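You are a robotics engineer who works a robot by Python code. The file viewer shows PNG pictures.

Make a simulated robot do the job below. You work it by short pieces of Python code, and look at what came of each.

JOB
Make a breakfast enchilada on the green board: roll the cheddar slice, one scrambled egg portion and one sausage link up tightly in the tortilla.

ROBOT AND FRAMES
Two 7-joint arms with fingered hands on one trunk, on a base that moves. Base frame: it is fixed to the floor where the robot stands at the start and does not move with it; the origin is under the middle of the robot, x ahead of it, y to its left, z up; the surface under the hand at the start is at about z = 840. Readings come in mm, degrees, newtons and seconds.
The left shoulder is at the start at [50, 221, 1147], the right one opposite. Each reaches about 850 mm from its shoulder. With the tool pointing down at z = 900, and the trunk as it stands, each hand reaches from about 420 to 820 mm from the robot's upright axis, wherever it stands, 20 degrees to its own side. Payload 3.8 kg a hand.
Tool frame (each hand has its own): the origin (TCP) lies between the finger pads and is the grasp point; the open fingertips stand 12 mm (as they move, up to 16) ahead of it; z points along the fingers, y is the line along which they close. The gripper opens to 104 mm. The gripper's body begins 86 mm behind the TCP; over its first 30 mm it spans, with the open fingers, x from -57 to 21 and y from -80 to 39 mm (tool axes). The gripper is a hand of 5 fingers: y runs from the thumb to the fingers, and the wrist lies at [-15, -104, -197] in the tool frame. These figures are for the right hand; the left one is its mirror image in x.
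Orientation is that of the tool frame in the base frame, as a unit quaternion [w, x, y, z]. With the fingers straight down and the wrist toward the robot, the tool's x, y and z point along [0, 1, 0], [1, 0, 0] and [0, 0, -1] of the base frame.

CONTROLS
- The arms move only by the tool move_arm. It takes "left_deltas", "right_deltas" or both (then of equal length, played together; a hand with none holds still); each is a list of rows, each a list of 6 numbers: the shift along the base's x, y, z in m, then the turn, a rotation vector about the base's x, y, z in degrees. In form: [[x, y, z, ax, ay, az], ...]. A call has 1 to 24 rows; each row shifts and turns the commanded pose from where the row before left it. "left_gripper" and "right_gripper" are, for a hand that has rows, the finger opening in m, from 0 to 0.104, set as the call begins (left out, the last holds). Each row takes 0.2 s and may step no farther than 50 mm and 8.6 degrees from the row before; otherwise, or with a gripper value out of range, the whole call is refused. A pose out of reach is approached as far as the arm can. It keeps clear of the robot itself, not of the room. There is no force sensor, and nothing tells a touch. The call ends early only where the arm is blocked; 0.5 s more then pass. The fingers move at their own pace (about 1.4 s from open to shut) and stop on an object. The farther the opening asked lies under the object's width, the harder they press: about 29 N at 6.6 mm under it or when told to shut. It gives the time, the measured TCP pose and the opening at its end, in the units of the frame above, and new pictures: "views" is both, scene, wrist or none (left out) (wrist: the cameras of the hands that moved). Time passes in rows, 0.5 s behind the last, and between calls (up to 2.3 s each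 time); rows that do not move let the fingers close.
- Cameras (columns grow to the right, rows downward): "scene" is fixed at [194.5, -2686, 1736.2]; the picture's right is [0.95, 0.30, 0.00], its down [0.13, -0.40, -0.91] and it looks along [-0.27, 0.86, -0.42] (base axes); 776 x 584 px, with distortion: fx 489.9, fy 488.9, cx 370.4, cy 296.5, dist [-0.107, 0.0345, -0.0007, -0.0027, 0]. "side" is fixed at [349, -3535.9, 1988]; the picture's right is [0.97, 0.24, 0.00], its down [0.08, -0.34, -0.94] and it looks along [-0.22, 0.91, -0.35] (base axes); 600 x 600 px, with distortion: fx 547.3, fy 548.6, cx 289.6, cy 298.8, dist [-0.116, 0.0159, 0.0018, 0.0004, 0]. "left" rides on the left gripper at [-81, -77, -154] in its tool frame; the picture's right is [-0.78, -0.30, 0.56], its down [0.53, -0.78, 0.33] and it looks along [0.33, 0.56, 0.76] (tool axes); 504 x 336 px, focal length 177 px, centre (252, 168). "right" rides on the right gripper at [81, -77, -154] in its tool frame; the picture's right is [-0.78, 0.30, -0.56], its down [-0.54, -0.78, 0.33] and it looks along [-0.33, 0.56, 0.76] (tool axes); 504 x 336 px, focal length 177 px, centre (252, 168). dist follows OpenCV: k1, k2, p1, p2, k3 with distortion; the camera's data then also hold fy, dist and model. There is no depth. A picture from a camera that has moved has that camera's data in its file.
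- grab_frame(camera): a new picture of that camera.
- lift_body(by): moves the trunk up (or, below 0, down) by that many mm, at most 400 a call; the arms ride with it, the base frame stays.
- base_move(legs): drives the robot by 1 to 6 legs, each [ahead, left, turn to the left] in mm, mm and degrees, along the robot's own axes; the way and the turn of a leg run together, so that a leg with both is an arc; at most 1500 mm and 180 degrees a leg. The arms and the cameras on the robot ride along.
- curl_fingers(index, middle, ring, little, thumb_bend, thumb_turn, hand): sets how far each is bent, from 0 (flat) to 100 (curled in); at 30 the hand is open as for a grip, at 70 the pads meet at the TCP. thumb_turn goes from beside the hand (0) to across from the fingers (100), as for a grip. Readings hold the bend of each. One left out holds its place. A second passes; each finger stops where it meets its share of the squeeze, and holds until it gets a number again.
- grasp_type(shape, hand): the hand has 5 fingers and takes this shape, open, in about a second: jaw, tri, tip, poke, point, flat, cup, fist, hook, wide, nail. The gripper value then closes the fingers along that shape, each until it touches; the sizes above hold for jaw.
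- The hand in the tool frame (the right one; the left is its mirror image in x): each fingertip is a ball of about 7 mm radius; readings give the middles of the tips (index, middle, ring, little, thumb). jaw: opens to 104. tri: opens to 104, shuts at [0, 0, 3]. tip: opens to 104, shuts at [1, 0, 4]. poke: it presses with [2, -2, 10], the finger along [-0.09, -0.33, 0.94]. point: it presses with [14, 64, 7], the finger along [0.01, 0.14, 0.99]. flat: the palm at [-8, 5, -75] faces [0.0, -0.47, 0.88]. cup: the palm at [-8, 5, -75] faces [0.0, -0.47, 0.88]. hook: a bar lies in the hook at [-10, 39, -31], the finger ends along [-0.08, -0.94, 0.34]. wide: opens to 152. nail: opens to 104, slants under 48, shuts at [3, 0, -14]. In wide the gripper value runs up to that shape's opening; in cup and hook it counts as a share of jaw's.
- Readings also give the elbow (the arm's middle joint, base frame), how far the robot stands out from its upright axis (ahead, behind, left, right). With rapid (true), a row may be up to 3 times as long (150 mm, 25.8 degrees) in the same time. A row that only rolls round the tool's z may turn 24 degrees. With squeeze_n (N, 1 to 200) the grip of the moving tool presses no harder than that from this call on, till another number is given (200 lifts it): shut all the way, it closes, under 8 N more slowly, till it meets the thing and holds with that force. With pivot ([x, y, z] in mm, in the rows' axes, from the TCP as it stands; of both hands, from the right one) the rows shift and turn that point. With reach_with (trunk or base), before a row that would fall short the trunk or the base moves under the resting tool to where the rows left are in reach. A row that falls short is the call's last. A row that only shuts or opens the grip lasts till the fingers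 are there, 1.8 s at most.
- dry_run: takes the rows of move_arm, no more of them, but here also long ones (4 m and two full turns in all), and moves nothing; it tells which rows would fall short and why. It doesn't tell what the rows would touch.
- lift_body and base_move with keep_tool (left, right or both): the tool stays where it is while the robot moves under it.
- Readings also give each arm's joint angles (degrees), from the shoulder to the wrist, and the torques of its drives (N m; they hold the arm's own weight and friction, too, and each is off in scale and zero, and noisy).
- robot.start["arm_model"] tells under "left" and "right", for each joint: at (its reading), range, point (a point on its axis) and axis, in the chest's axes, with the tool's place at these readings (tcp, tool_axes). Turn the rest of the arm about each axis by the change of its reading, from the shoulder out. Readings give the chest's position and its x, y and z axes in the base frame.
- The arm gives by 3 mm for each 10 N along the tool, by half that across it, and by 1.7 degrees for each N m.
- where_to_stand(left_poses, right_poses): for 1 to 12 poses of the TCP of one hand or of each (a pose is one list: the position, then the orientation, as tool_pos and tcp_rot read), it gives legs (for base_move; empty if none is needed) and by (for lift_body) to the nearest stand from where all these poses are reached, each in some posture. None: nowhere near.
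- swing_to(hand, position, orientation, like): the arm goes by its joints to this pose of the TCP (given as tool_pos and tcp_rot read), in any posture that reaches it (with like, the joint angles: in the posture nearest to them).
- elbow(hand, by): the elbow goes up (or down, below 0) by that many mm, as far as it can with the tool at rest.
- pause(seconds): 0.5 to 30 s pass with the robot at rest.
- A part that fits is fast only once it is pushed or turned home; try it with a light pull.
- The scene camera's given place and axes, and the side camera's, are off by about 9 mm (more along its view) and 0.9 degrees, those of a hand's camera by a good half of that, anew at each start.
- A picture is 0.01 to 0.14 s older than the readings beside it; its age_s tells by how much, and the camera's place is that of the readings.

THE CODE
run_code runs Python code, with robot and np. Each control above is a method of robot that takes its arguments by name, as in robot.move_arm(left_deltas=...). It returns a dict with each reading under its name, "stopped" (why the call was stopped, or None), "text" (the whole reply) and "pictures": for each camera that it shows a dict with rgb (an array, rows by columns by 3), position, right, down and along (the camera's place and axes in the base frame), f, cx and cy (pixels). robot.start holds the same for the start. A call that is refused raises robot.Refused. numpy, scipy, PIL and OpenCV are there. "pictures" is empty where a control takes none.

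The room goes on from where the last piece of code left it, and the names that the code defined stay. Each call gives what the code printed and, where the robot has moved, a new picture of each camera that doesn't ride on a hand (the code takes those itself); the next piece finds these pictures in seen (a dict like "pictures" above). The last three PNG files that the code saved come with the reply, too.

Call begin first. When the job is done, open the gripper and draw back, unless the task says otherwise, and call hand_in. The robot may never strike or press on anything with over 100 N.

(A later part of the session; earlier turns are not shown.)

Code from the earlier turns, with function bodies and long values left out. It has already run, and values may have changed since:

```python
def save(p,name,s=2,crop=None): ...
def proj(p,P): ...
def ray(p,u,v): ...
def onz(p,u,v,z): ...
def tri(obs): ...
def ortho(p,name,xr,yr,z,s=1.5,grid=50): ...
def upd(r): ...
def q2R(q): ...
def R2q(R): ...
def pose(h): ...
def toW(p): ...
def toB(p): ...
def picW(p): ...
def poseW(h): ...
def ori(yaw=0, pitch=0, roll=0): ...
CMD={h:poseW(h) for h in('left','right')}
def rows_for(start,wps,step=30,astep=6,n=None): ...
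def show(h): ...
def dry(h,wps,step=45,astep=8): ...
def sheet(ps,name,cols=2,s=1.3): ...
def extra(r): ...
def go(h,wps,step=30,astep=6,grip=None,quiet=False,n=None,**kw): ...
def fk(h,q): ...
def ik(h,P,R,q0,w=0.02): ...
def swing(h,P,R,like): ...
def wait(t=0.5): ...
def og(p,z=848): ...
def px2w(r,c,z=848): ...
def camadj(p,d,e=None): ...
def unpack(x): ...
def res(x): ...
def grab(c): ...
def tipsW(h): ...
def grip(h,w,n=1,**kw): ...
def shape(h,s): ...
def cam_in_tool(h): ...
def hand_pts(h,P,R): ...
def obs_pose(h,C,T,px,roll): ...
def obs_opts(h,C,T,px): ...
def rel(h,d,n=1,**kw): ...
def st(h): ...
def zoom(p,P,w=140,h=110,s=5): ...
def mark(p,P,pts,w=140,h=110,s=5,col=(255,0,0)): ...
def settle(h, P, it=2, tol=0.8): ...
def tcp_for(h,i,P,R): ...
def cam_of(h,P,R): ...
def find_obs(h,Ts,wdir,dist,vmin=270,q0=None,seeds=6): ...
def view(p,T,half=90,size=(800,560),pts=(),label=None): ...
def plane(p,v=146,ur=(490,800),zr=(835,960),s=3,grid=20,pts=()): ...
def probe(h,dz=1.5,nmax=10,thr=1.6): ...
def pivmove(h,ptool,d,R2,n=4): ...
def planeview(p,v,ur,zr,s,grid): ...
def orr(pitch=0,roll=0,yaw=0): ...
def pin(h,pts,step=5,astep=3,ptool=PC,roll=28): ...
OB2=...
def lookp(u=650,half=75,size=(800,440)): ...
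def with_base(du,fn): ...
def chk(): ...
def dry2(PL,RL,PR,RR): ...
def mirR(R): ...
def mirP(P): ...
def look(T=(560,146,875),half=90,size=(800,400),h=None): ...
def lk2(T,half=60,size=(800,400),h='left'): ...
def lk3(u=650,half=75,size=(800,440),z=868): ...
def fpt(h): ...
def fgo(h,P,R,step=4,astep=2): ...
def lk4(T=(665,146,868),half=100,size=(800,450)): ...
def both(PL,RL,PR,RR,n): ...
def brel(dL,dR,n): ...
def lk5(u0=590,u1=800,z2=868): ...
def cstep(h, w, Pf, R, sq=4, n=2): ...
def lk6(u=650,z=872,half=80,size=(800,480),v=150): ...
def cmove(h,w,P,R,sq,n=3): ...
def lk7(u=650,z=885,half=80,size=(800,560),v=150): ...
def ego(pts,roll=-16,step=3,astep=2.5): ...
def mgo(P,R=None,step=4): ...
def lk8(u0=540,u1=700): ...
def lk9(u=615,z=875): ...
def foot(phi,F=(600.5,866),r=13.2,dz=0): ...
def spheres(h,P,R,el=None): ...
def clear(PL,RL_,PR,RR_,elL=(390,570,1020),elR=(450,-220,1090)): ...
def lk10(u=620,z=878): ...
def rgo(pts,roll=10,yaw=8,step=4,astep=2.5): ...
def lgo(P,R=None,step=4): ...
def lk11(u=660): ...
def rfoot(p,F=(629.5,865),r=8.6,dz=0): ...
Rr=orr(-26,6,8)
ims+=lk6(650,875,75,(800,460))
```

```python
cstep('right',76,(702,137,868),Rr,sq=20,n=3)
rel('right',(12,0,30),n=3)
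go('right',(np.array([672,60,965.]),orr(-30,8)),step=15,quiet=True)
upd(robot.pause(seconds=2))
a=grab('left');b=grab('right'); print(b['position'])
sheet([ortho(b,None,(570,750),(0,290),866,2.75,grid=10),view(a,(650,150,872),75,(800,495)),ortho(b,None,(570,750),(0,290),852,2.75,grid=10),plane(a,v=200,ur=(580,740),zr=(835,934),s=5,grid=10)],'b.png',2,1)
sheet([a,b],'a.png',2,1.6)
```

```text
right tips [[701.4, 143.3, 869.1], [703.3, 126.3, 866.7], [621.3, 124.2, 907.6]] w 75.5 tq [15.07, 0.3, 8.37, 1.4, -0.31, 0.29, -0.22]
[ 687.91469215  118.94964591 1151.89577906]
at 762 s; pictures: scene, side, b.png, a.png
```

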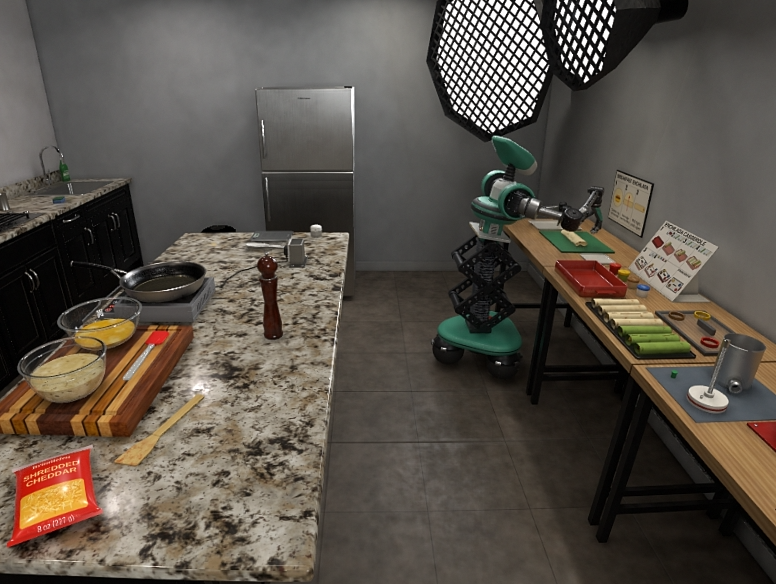

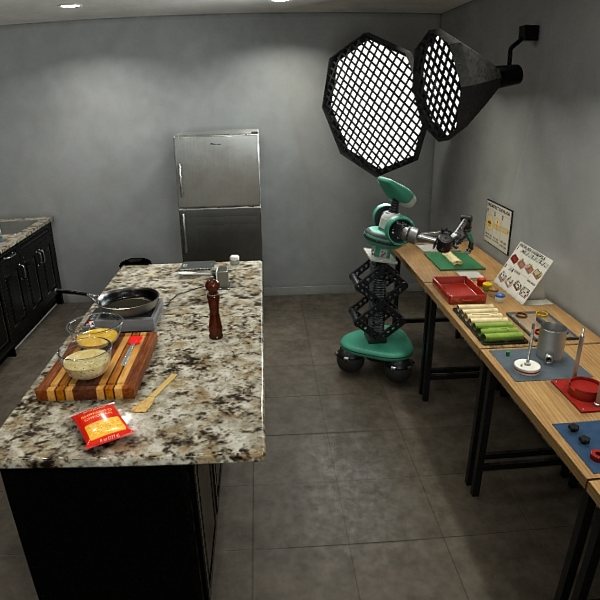

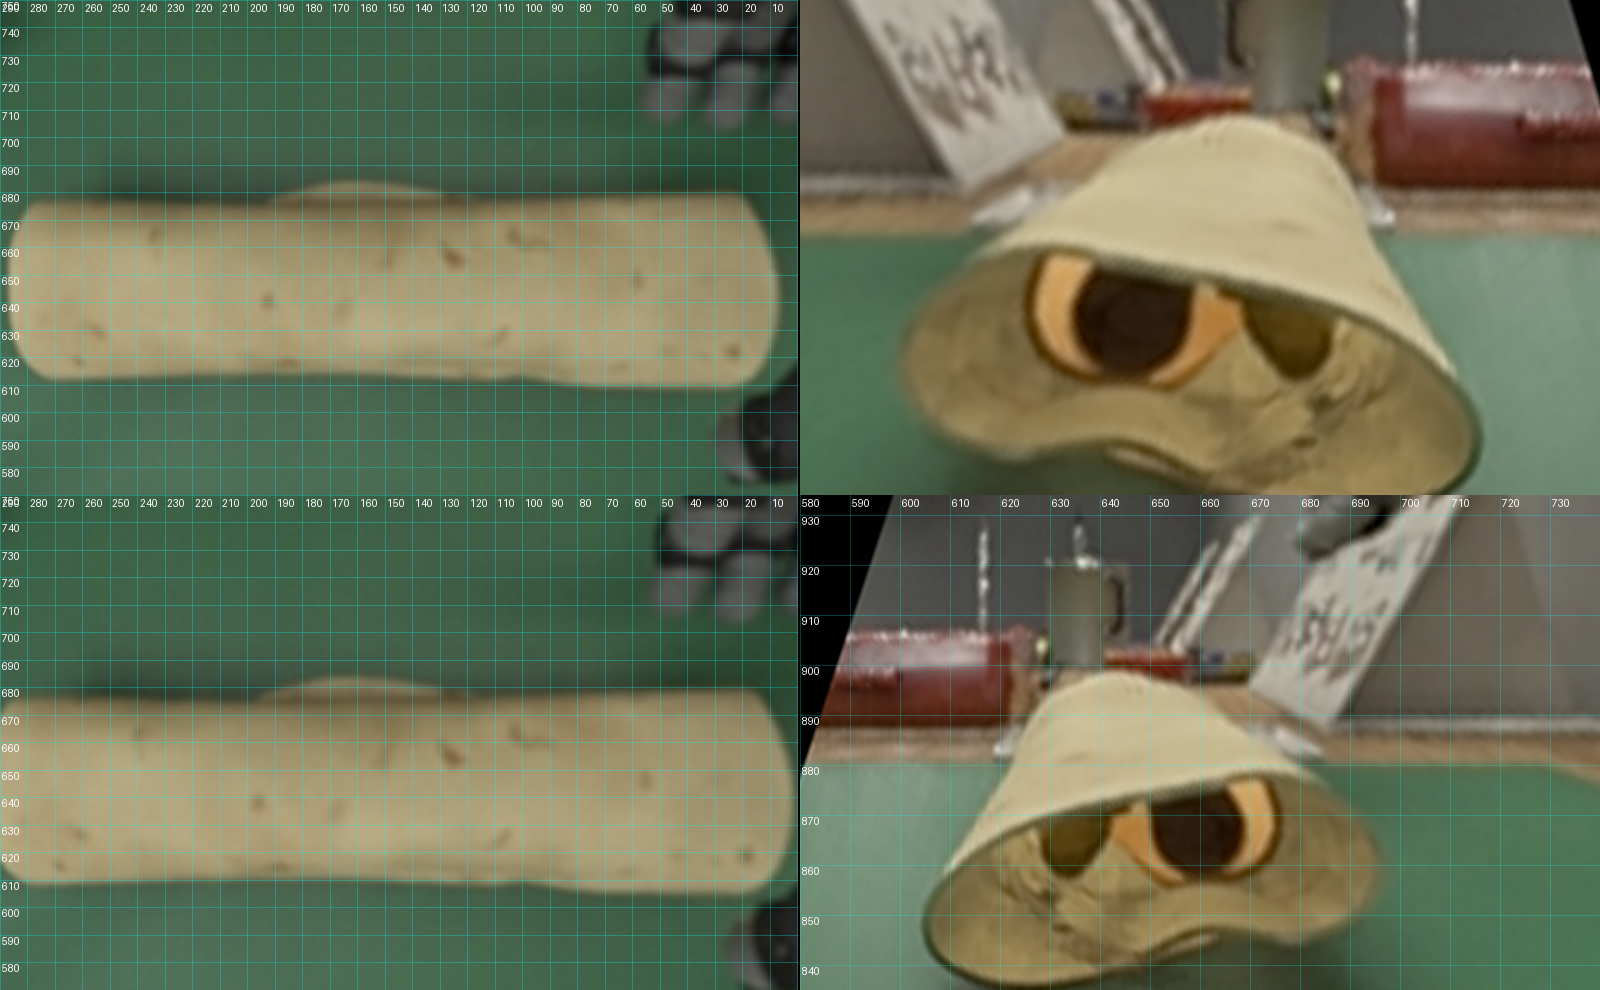

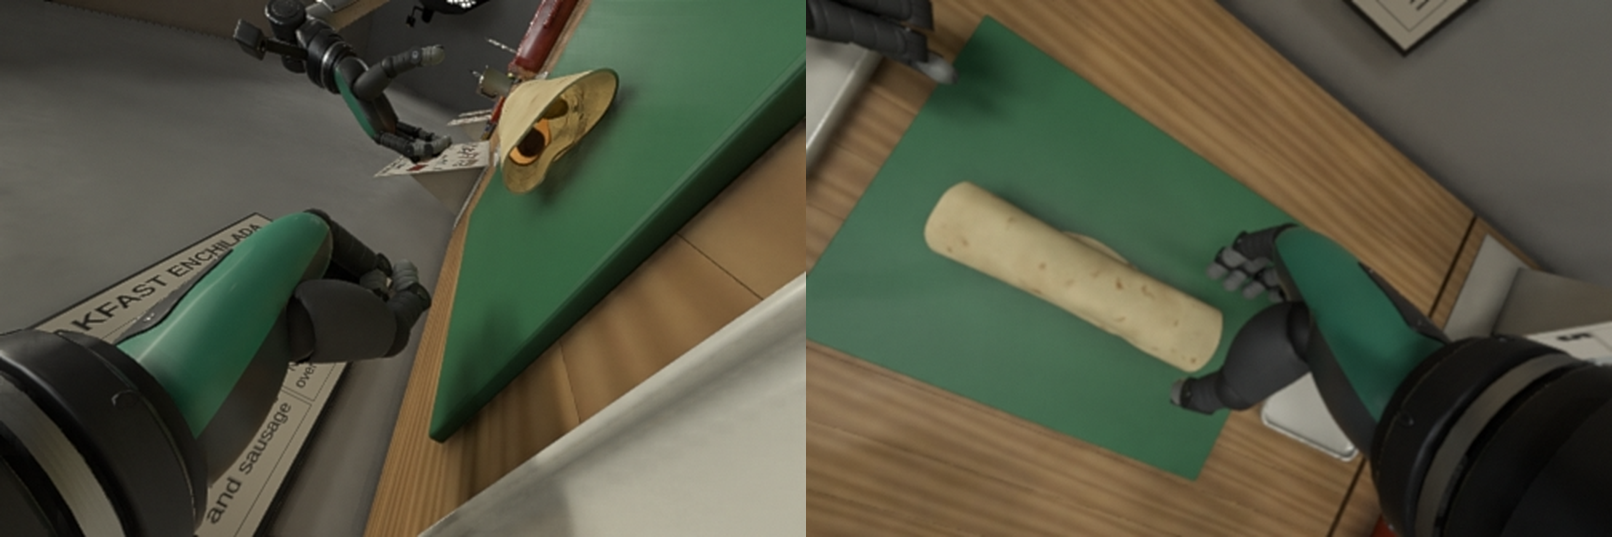

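```python
grip('right',84,squeeze_n=10)
R0c=orr(0,8,0)
go('right',[(np.array([650,135,940.]),orr(-8,8)),(np.array([642,146,895.]),R0c)],step=15,astep=4,quiet=True)
def jaw(w,uf,zf,p,v=146,roll=8,sq=3,n=3):
    cstep('right',w,(uf,v-2,zf),orr(p,roll,0),sq=sq,n=n)
fgo('right',(690,144,875),R0c,step=6)
fgo('right',(690,144,863.5),R0c,step=3)
ims=lk6(648,875,70,(800,460))
jaw(76,685,863.5,0)
jaw(68,682,866,2)
ims+=lk6(648,875,70,(800,460))
sheet(ims,'b.png',2,1)
```

```text
right tips [[687.6, 149.2, 874.3], [688.6, 131.7, 871.9], [589.4, 141.2, 875.1]] w 83.4 tq [12.89, 0.52, 8.38, 1.44, -0.96, 0.22, -0.13]
right tips [[687.1, 149.4, 863.0], [688.0, 131.8, 860.7], [588.9, 141.3, 863.7]] w 83.7 tq [12.07, 0.72, 7.69, 1.4, -0.77, 0.09, -0.14]
right tips [[683.6, 148.7, 862.8], [683.7, 131.5, 860.4], [593.1, 142.9, 863.8]] w 77.6 tq [12.38, -0.04, 8.04, 1.3, -0.66, 0.16, -0.17]
right tips [[681.2, 150.3, 866.0], [680.2, 133.1, 863.7], [598.1, 144.2, 863.6]] w 65.9 tq [12.62, -0.08, 8.3, 1.14, -0.79, 0.19, -0.16]
at 770 s; pictures: scene, side, b.png
```

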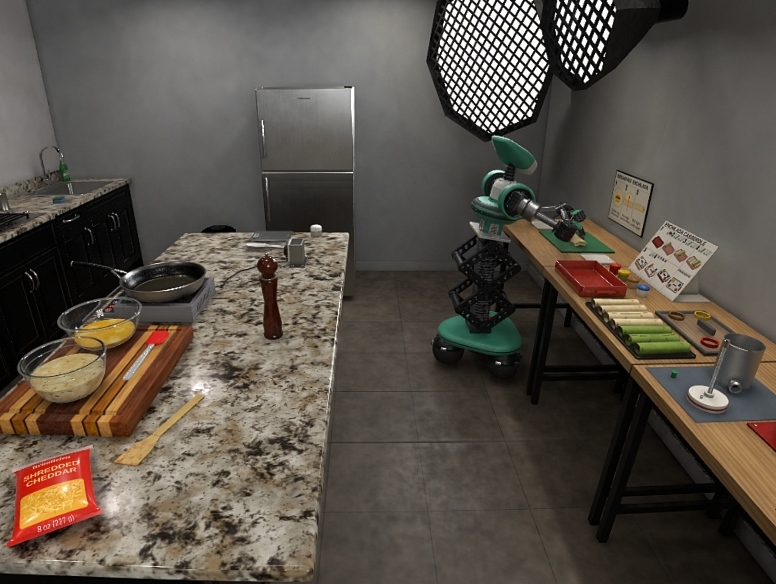

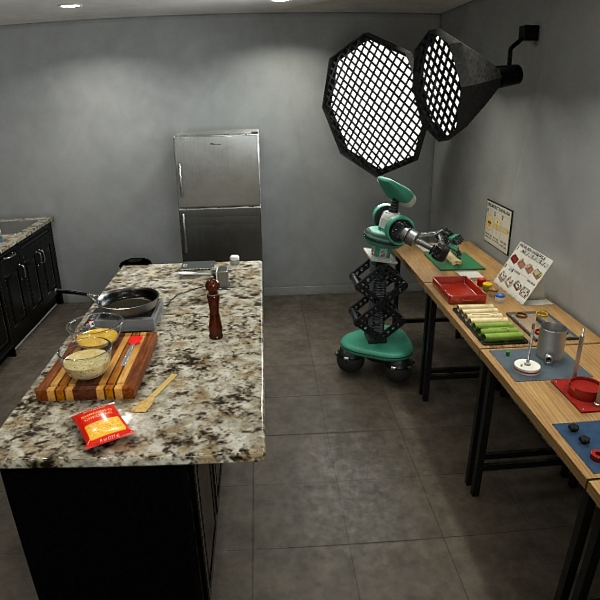

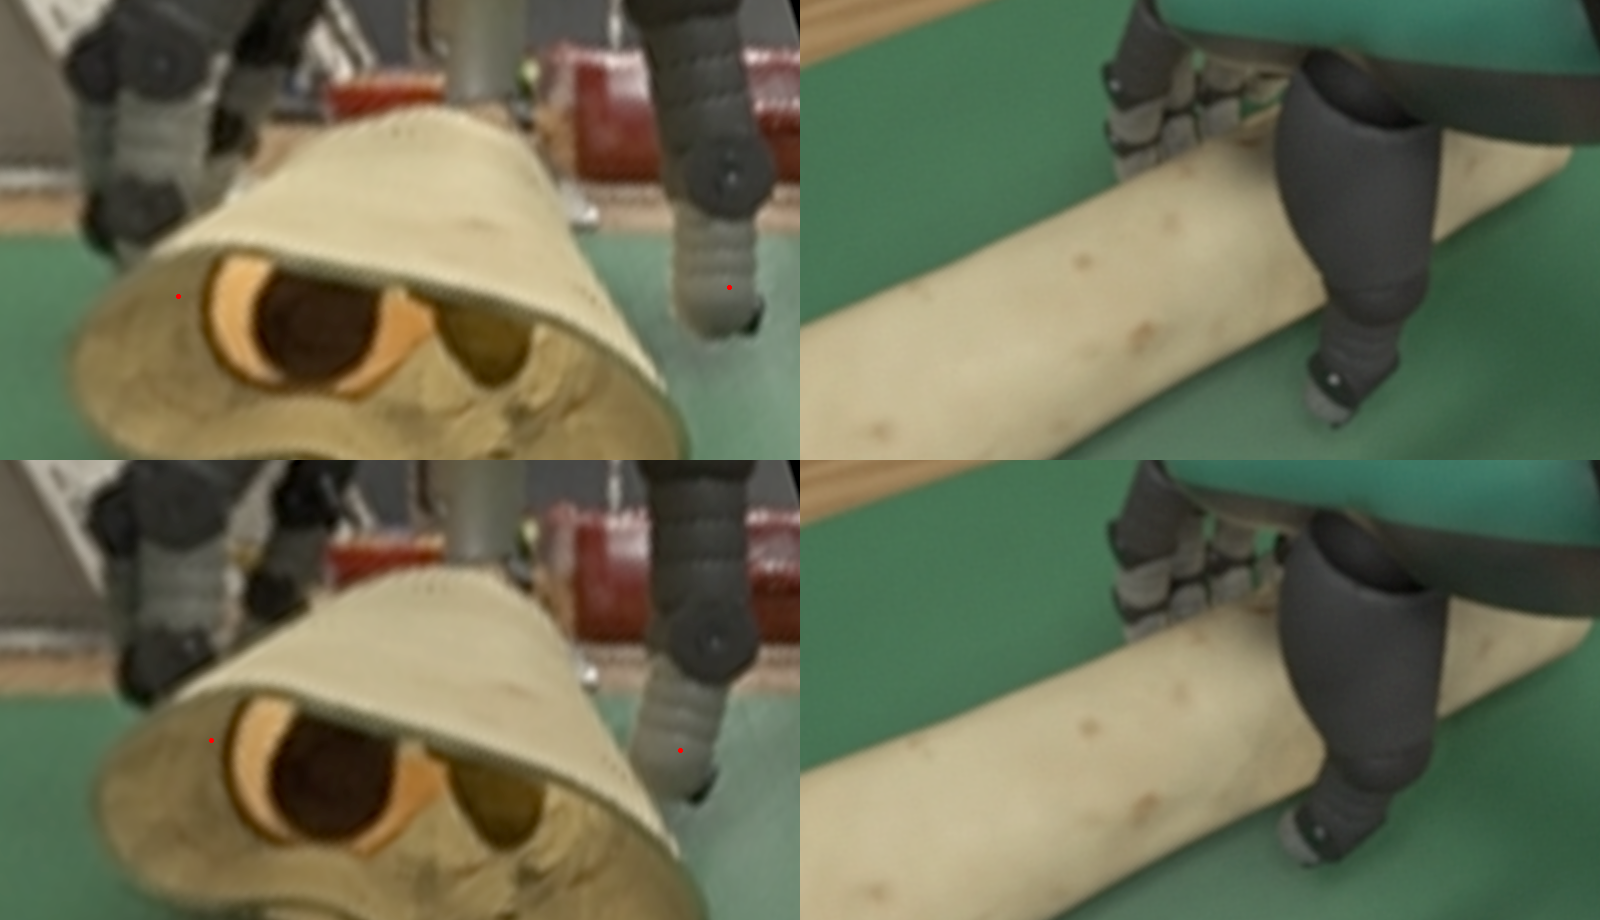

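```python
jaw(59,677.5,870,5)
jaw(52,674,873,8)
ims=lk6(645,875,70,(800,460))
jaw(46,671,875,10)
ims+=lk6(645,875,70,(800,460))
sheet(ims,'b.png',2,1)
```

```text
right tips [[676.5, 150.1, 868.3], [677.9, 134.0, 866.5], [603.3, 143.0, 863.2]] w 58.2 tq [12.62, 0.31, 8.42, 1.37, -0.92, 0.14, -0.19]
right tips [[672.5, 146.5, 870.7], [673.8, 129.4, 868.7], [608.3, 142.2, 861.6]] w 50.1 tq [13.17, 0.28, 8.66, 1.35, -1.06, 0.14, -0.2]
right tips [[670.0, 151.2, 871.5], [671.2, 133.9, 869.8], [608.6, 145.1, 861.2]] w 46.0 tq [12.66, -0.24, 8.71, 1.61, -1.13, 0.29, -0.15]
at 774 s; pictures: scene, side, b.png
```

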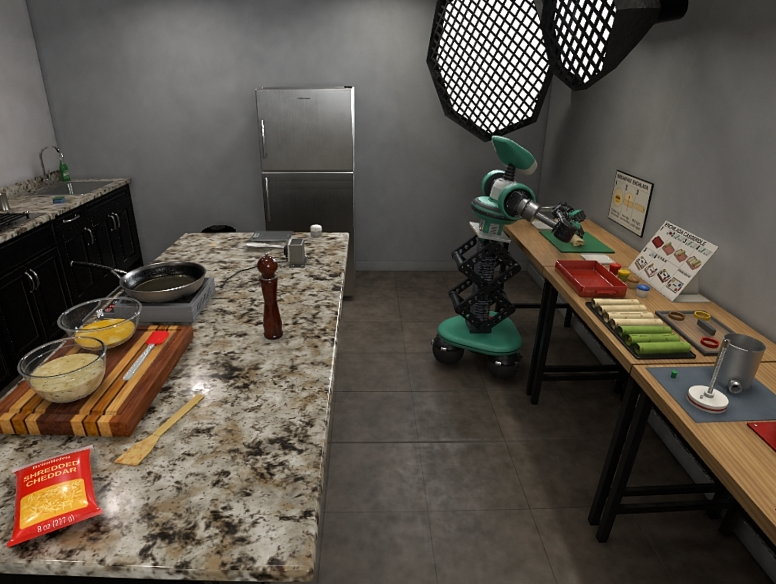

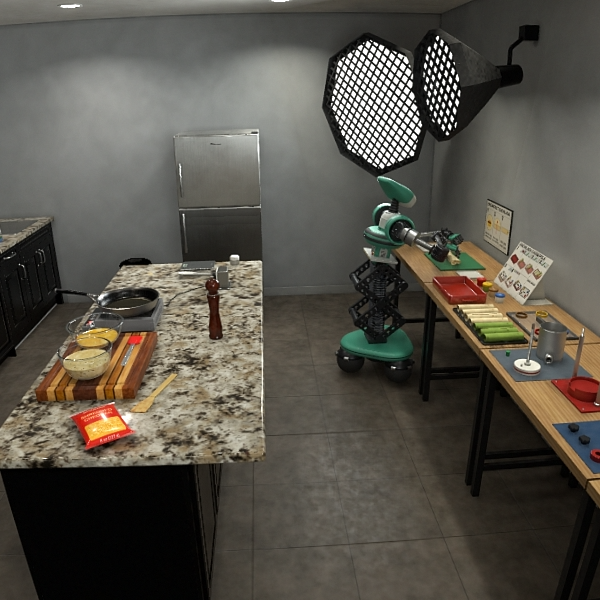

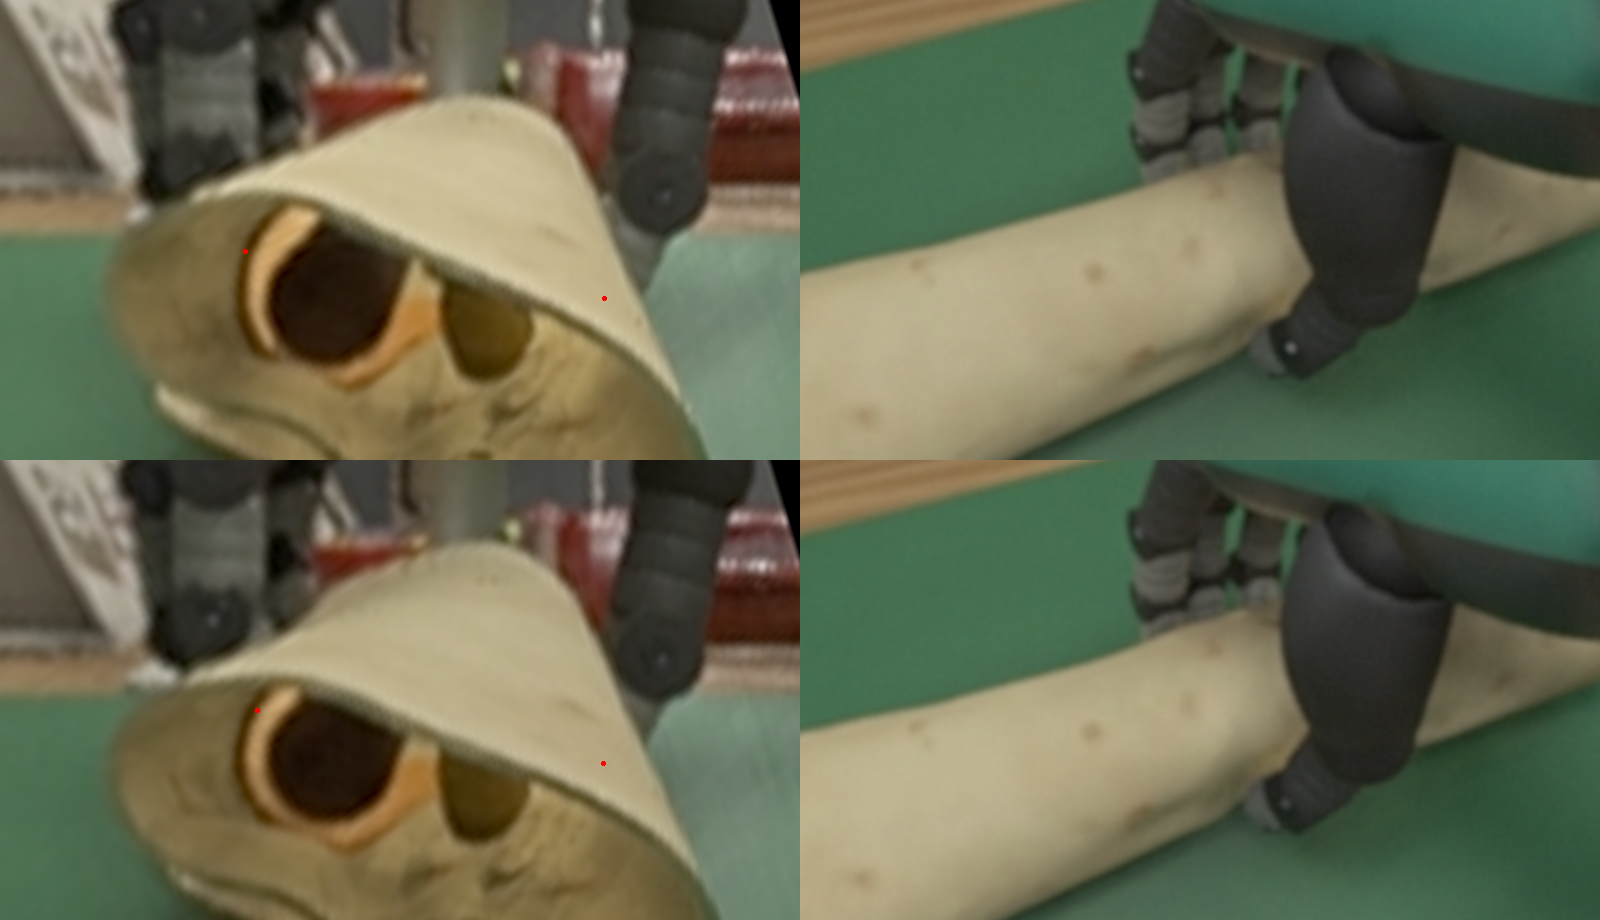

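```python
import inspect
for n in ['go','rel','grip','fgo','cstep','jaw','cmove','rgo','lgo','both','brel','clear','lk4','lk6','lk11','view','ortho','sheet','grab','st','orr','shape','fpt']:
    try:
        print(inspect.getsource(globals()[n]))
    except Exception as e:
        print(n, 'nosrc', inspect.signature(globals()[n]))
st()
```

```text
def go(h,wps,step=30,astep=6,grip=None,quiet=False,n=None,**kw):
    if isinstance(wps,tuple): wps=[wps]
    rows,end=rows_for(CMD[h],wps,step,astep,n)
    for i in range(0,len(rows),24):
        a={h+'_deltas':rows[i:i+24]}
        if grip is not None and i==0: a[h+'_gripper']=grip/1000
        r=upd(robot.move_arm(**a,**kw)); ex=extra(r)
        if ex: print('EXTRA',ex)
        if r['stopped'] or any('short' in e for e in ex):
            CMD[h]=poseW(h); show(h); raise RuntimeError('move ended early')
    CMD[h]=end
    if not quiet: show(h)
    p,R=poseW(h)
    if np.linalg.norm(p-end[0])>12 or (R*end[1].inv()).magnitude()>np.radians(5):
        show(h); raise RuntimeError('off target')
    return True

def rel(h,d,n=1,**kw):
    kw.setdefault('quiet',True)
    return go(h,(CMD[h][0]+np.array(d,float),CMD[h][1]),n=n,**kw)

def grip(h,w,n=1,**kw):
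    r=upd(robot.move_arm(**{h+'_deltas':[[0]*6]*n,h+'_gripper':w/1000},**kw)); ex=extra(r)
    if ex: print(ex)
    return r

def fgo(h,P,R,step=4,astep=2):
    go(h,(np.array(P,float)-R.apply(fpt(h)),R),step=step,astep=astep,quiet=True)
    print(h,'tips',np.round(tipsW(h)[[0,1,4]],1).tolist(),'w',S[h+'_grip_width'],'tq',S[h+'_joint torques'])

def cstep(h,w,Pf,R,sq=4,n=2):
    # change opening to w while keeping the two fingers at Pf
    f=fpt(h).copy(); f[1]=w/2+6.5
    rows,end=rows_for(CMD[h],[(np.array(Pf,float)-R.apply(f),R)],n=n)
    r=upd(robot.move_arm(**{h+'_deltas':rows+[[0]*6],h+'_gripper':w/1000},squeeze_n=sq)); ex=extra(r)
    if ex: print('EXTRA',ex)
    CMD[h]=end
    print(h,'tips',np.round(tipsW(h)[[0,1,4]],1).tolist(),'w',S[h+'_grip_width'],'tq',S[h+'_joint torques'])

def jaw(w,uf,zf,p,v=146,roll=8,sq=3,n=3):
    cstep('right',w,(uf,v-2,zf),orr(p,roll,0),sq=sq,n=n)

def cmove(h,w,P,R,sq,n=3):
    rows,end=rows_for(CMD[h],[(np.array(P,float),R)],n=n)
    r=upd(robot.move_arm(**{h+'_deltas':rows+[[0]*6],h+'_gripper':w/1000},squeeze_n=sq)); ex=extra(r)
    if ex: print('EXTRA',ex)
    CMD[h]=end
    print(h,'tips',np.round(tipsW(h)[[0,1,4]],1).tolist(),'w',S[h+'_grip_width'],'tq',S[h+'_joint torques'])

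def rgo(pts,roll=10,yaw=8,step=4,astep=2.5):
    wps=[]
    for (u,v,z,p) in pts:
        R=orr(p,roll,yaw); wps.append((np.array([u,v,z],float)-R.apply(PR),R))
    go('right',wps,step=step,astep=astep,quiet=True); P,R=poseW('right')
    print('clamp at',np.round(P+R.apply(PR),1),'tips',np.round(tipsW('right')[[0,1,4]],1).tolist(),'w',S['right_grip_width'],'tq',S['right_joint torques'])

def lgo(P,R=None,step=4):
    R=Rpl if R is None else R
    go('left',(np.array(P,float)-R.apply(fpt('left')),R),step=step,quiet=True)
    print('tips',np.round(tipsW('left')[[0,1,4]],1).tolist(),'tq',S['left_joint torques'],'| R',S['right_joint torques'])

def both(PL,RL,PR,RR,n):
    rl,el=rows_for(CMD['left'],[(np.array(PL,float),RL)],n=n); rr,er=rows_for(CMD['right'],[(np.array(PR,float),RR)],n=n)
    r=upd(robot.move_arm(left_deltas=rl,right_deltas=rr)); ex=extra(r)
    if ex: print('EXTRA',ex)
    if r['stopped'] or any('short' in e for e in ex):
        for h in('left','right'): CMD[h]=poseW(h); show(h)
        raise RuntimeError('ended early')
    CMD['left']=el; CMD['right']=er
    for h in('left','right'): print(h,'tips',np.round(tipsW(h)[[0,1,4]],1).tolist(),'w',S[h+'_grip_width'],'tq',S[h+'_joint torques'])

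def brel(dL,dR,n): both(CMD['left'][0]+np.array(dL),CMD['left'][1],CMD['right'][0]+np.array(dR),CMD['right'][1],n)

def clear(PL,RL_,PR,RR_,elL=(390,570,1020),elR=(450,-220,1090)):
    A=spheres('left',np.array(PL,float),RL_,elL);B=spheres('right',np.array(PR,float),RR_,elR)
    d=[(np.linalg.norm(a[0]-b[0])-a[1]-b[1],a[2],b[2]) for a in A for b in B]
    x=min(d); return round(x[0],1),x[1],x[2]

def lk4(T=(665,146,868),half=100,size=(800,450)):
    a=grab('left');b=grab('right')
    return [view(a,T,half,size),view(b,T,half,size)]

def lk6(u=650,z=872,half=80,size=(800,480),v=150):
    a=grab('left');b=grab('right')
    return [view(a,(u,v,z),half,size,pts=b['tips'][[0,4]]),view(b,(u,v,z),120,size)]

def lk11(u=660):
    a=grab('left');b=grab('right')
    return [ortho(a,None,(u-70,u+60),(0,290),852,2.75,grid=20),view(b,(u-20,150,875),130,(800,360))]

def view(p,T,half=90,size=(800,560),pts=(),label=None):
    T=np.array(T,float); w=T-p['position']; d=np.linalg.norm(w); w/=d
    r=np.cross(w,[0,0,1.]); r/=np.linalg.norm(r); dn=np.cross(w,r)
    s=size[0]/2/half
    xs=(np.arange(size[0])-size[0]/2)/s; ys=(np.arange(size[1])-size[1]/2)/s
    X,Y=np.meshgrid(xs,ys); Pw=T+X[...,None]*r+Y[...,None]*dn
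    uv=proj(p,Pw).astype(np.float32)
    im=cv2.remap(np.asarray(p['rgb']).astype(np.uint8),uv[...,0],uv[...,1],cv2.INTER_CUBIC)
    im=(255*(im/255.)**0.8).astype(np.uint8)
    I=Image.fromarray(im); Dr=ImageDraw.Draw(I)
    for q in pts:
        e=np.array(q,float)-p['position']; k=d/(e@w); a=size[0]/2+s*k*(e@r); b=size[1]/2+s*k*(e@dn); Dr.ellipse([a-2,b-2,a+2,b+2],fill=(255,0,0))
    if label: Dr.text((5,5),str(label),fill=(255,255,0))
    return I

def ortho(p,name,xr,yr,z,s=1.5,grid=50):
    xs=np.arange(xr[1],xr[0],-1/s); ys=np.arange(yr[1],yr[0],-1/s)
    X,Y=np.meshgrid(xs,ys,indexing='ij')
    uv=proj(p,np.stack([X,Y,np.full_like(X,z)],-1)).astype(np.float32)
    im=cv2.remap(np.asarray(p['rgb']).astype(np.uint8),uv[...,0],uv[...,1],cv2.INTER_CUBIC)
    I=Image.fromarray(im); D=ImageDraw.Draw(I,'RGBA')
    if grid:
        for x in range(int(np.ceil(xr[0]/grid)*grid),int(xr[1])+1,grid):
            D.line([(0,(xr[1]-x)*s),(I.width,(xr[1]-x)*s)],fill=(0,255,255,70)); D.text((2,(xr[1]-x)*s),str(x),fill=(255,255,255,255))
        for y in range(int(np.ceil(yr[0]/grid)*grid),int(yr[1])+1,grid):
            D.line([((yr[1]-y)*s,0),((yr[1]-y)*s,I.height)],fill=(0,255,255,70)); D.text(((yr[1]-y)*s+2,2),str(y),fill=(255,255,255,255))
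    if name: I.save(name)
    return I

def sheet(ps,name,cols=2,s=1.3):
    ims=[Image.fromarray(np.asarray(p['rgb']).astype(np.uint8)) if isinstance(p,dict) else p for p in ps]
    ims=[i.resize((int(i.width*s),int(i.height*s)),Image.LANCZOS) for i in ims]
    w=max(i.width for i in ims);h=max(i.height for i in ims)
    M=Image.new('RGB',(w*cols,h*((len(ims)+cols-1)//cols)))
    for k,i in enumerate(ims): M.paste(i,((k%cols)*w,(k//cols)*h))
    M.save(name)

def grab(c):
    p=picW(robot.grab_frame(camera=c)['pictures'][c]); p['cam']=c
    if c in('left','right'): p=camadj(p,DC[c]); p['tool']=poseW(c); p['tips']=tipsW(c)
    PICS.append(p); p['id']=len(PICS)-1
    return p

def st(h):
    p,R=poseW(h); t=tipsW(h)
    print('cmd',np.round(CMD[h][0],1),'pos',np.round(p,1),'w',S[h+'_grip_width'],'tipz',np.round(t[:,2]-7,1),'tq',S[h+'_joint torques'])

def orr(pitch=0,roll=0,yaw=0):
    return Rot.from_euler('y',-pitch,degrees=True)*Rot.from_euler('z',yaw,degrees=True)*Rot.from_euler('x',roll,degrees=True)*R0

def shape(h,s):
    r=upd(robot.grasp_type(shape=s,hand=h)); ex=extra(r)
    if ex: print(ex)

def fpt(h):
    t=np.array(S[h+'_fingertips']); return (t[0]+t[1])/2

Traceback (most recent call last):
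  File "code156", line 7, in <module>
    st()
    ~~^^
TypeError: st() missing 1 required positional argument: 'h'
at 774 s; pictures: none, as the robot has not moved
```

```python
st('left');st('right')
print(np.round(tipsW('right'),1)); print(np.round(tipsW('left'),1))
sheet(lk6(),'a.png',cols=2,s=1)
a=grab('left');b=grab('right')
sheet([a,b],'b.png',cols=2,s=1.6)
c=grab('scene'); sheet([c],'c.png',cols=1,s=1.5)
```

```text
cmd [772. 310. 897.] pos [768.7 309.6 897.3] w 96.1 tipz [921.  926.2 934.9 944.6 905.1] tq [12.85, 4.51, 4.88, 4.14, 1.27, 0.18, 0.15]
cmd [641.2 146.5 874.1] pos [639.7 144.2 869.9] w 46.0 tipz [864.5 862.8 862.1 873.2 854.2] tq [12.66, -0.24, 8.71, 1.61, -1.13, 0.29, -0.15]
[[670.  151.2 871.5]
 [671.2 133.9 869.8]
 [668.2 117.7 869.1]
 [666.   99.5 880.2]
 [608.6 145.1 861.2]]
[[736.3 346.9 928. ]
 [750.4 351.6 933.2]
 [762.  360.8 941.9]
 [769.4 364.1 951.6]
 [739.1 303.1 912.1]]
at 774 s; pictures: a.png, b.png, c.png
```

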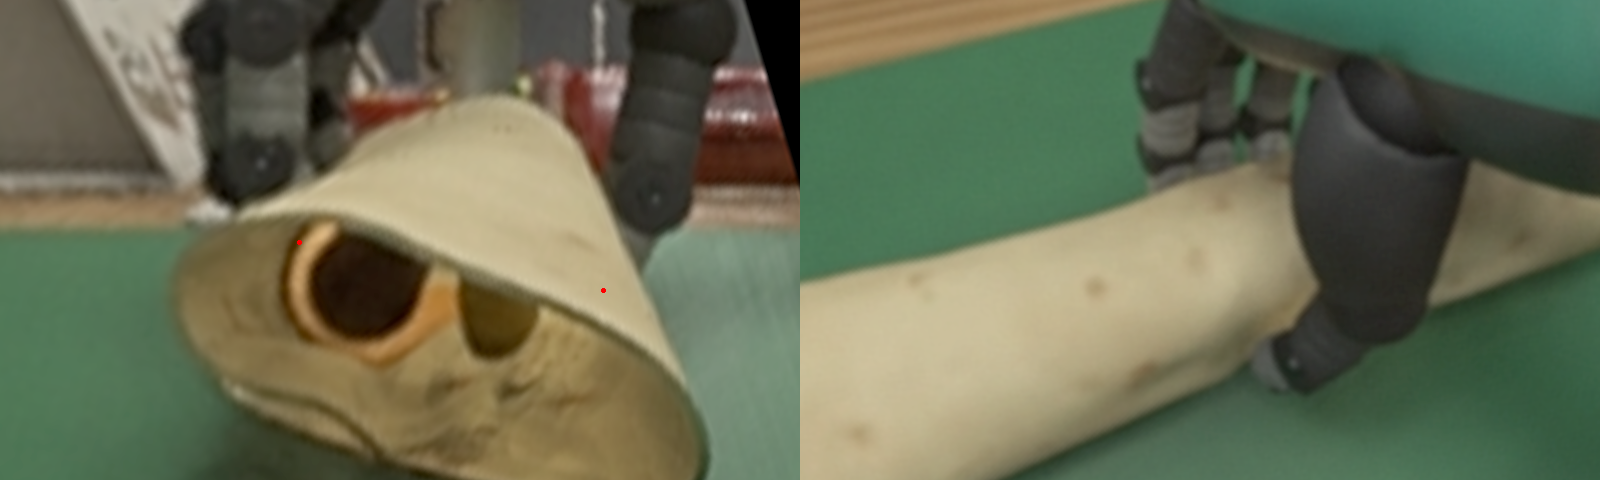

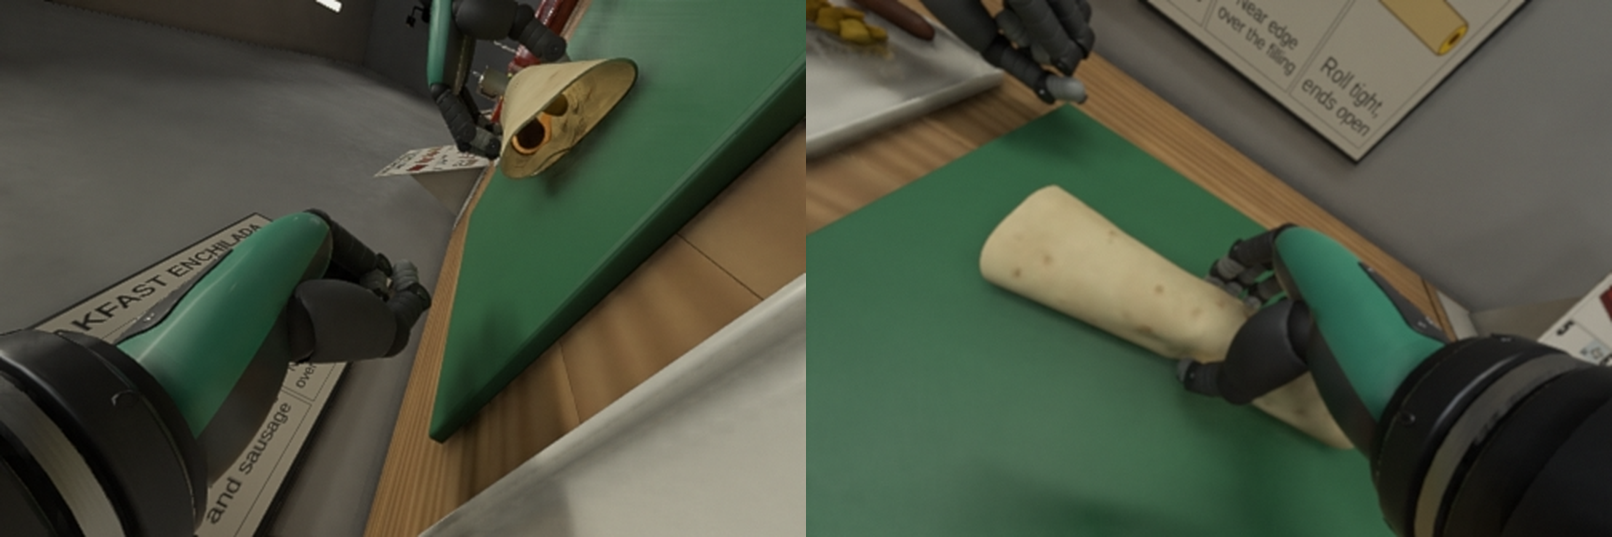

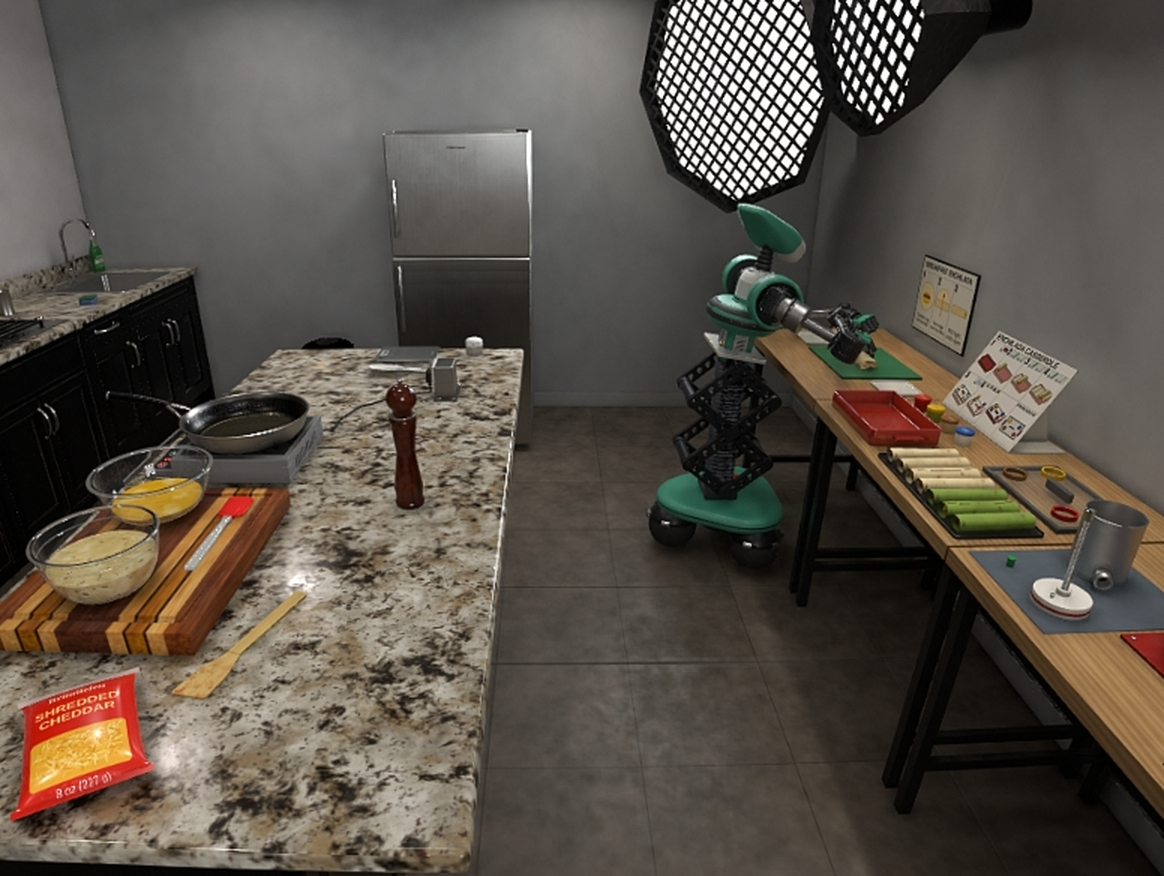

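```python
PR_,RR_=CMD['right']
for P,R in [((745,310,950),OB2[1]),((725,260,955),orr(-42,-25)),((705,195,920),orr(-37,-10))]:
    print(clear(P,R,PR_,RR_))
go('left',((745,310,950),OB2[1]))
shape('left','tri'); grip('left',70)
go('left',((725,260,955),orr(-42,-25)))
print(np.round(tipsW('left'),1))
sheet(lk11(),'a.png',cols=1,s=1)
```

```text
(np.float64(172.9), 'body', 'cam')
(np.float64(134.2), 'thumb', 'body')
(np.float64(53.2), 'thumb', 'body')
left pos [742.  309.8 948.1] err [-3.  -0.2 -1.9] rot err [ 0.4  0.  -0.1] grip 96.1 q [44.6, 41.5, -23.6, 81.3, 122.8, -64.3, -99.7] elb [352. 554. 963.]
left pos [721.1 260.3 953.3] err [-3.9  0.3 -1.7] rot err [-0.3  0.   0. ] grip 70.9 q [85.3, 28.3, -60.0, 62.6, 86.5, -96.1, 47.5] elb [ 463.  489. 1081.]
[[752.3 250.6 925.2]
 [747.2 266.2 919.9]
 [742.8 306.5 987.3]
 [742.4 320.1 989.3]
 [687.1 259.5 979.8]]
at 783 s; pictures: scene, side, a.png
```

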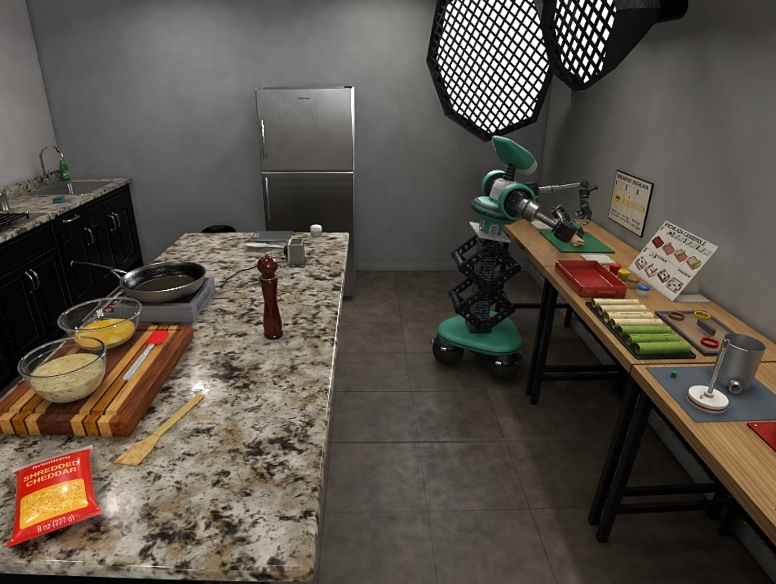

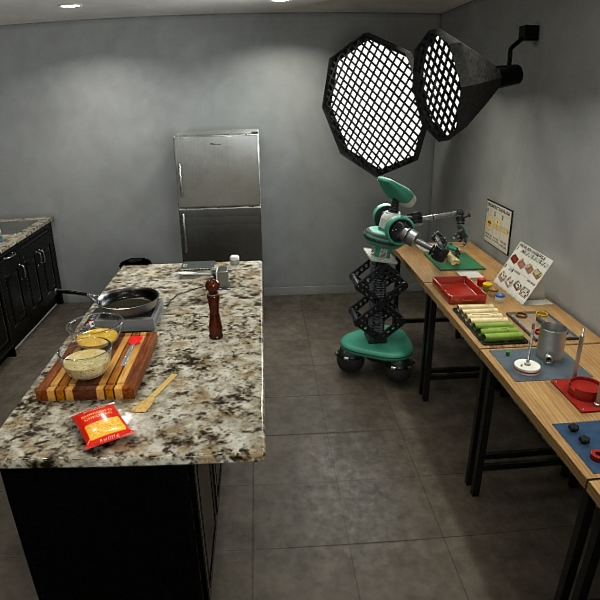

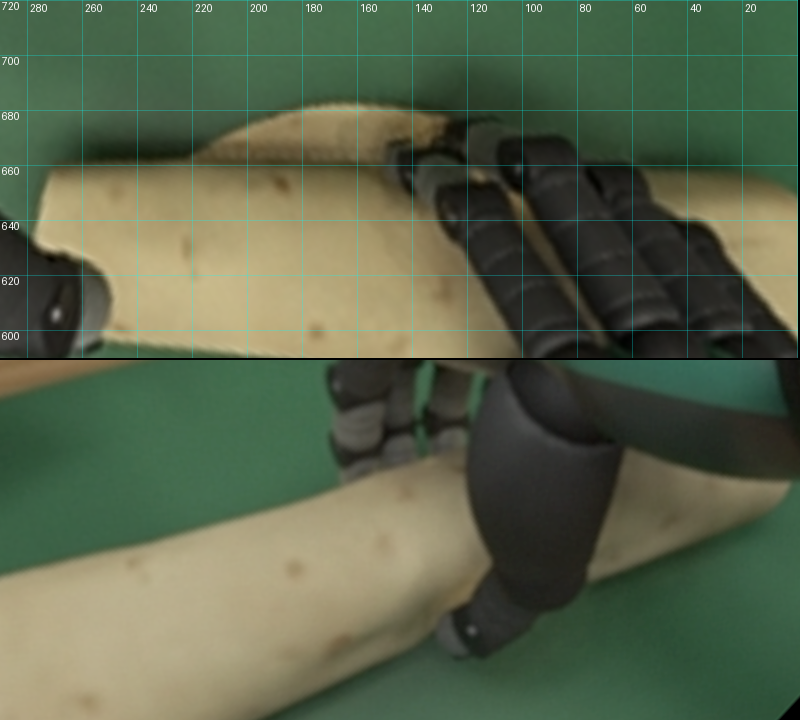

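```python
Rp=orr(-37,-10)
for P in [(690,185,900),(677,180,880),(676,179,861)]:
    T=np.array(P,float)-Rp.apply(fpt('left')); print(np.round(T,1),clear(T,Rp,*CMD['right']))
go('left',((705,200,925),Rp),quiet=True)
lgo((688,183,895),Rp,step=10)
lgo((680,180,877),Rp,step=5)
sheet(lk11(),'a.png',cols=1,s=1)
```

```text
[659.  185.8 928.4] (np.float64(25.2), 'thumb', 'body')
[646.  180.8 908.4] (np.float64(12.5), 'thumb', 'body')
[645.  179.8 889.4] (np.float64(11.4), 'thumb', 'body')
tips [[686.8, 175.4, 894.9], [684.6, 192.4, 892.6], [618.6, 184.2, 945.6]] tq [14.98, -0.14, 6.61, 1.17, 0.23, 0.26, 0.08] | R [12.85, -0.26, 8.5, 1.6, -1.18, 0.15, -0.15]
tips [[677.2, 172.6, 878.8], [675.0, 189.7, 876.5], [608.9, 181.4, 929.5]] tq [14.63, 0.18, 6.52, 0.95, 0.15, 0.22, 0.08] | R [12.76, -0.01, 8.61, 1.54, -1.14, 0.22, -0.17]
at 787 s; pictures: scene, side, a.png
```

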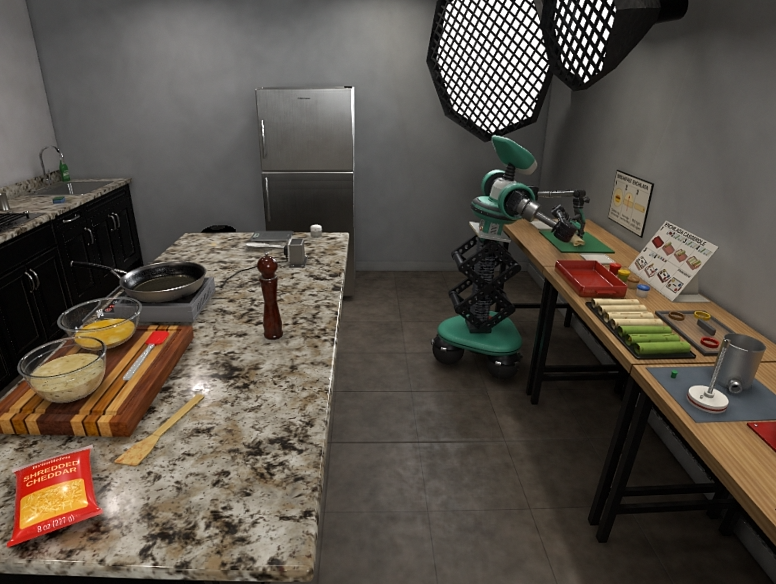

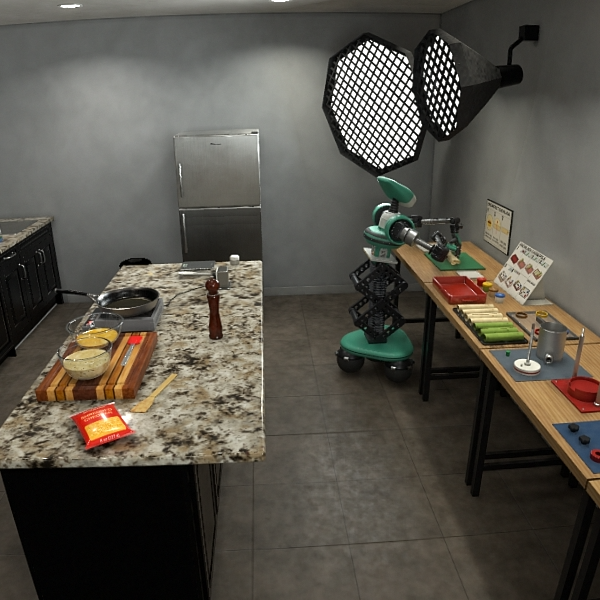

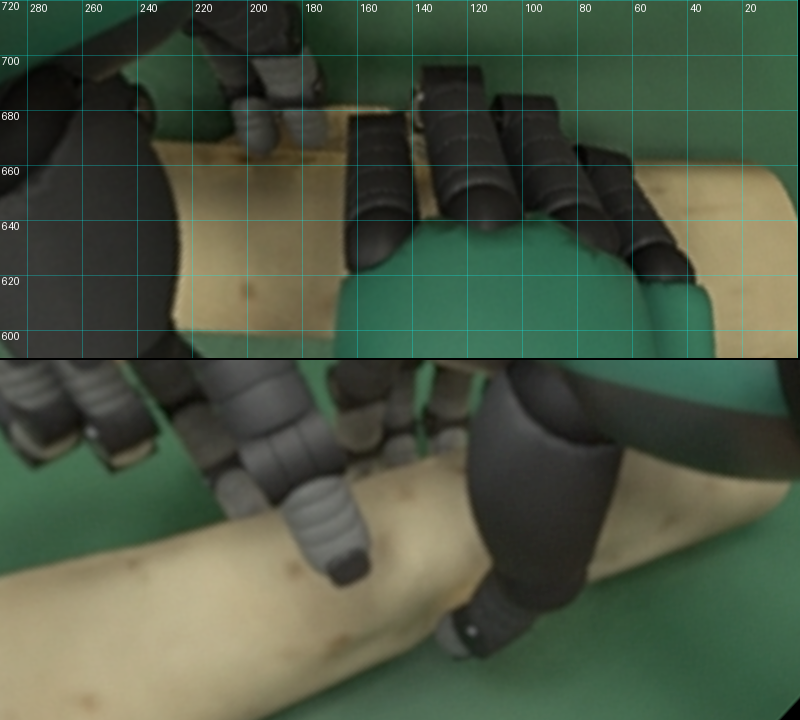

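```python
for r_ in (-10,-7,-5):
    R=orr(-37,r_); T=np.array((679,178,860.))-R.apply(fpt('left')); print(r_,clear(T,R,*CMD['right']))
Rp=orr(-37,-7)
for z in (868,864,862,860):
    lgo((680,178,z),Rp,step=3)
sheet(lk11(),'a.png',cols=1,s=1)
```

```text
-10 (np.float64(11.1), 'thumb', 'body')
-7 (np.float64(8.6), 'thumb', 'body')
-5 (np.float64(7.0), 'thumb', 'body')
tips [[676.3, 169.9, 869.4], [674.8, 187.1, 867.8], [608.5, 179.5, 920.7]] tq [14.75, 0.27, 6.72, 1.48, 0.03, 0.22, 0.12] | R [12.55, 0.04, 8.54, 1.6, -1.1, 0.24, -0.16]
tips [[677.4, 170.4, 862.8], [675.9, 187.6, 861.2], [609.6, 180.0, 914.1]] tq [14.65, -0.11, 6.61, 1.15, 0.24, 0.22, 0.08] | R [12.71, 0.01, 8.54, 1.57, -1.1, 0.2, -0.15]
tips [[676.6, 169.3, 862.4], [675.1, 186.5, 860.8], [608.8, 178.9, 913.7]] tq [14.58, 0.07, 6.44, 1.03, 0.11, 0.16, 0.09] | R [12.67, 0.03, 8.64, 1.6, -1.12, 0.18, -0.16]
tips [[679.2, 169.8, 860.7], [677.7, 186.9, 859.1], [611.3, 179.2, 911.7]] tq [13.37, 0.46, 5.57, 1.57, 0.26, 0.02, 0.08] | R [12.48, -0.11, 8.57, 1.62, -1.13, 0.22, -0.14]
at 790 s; pictures: scene, side, a.png
```

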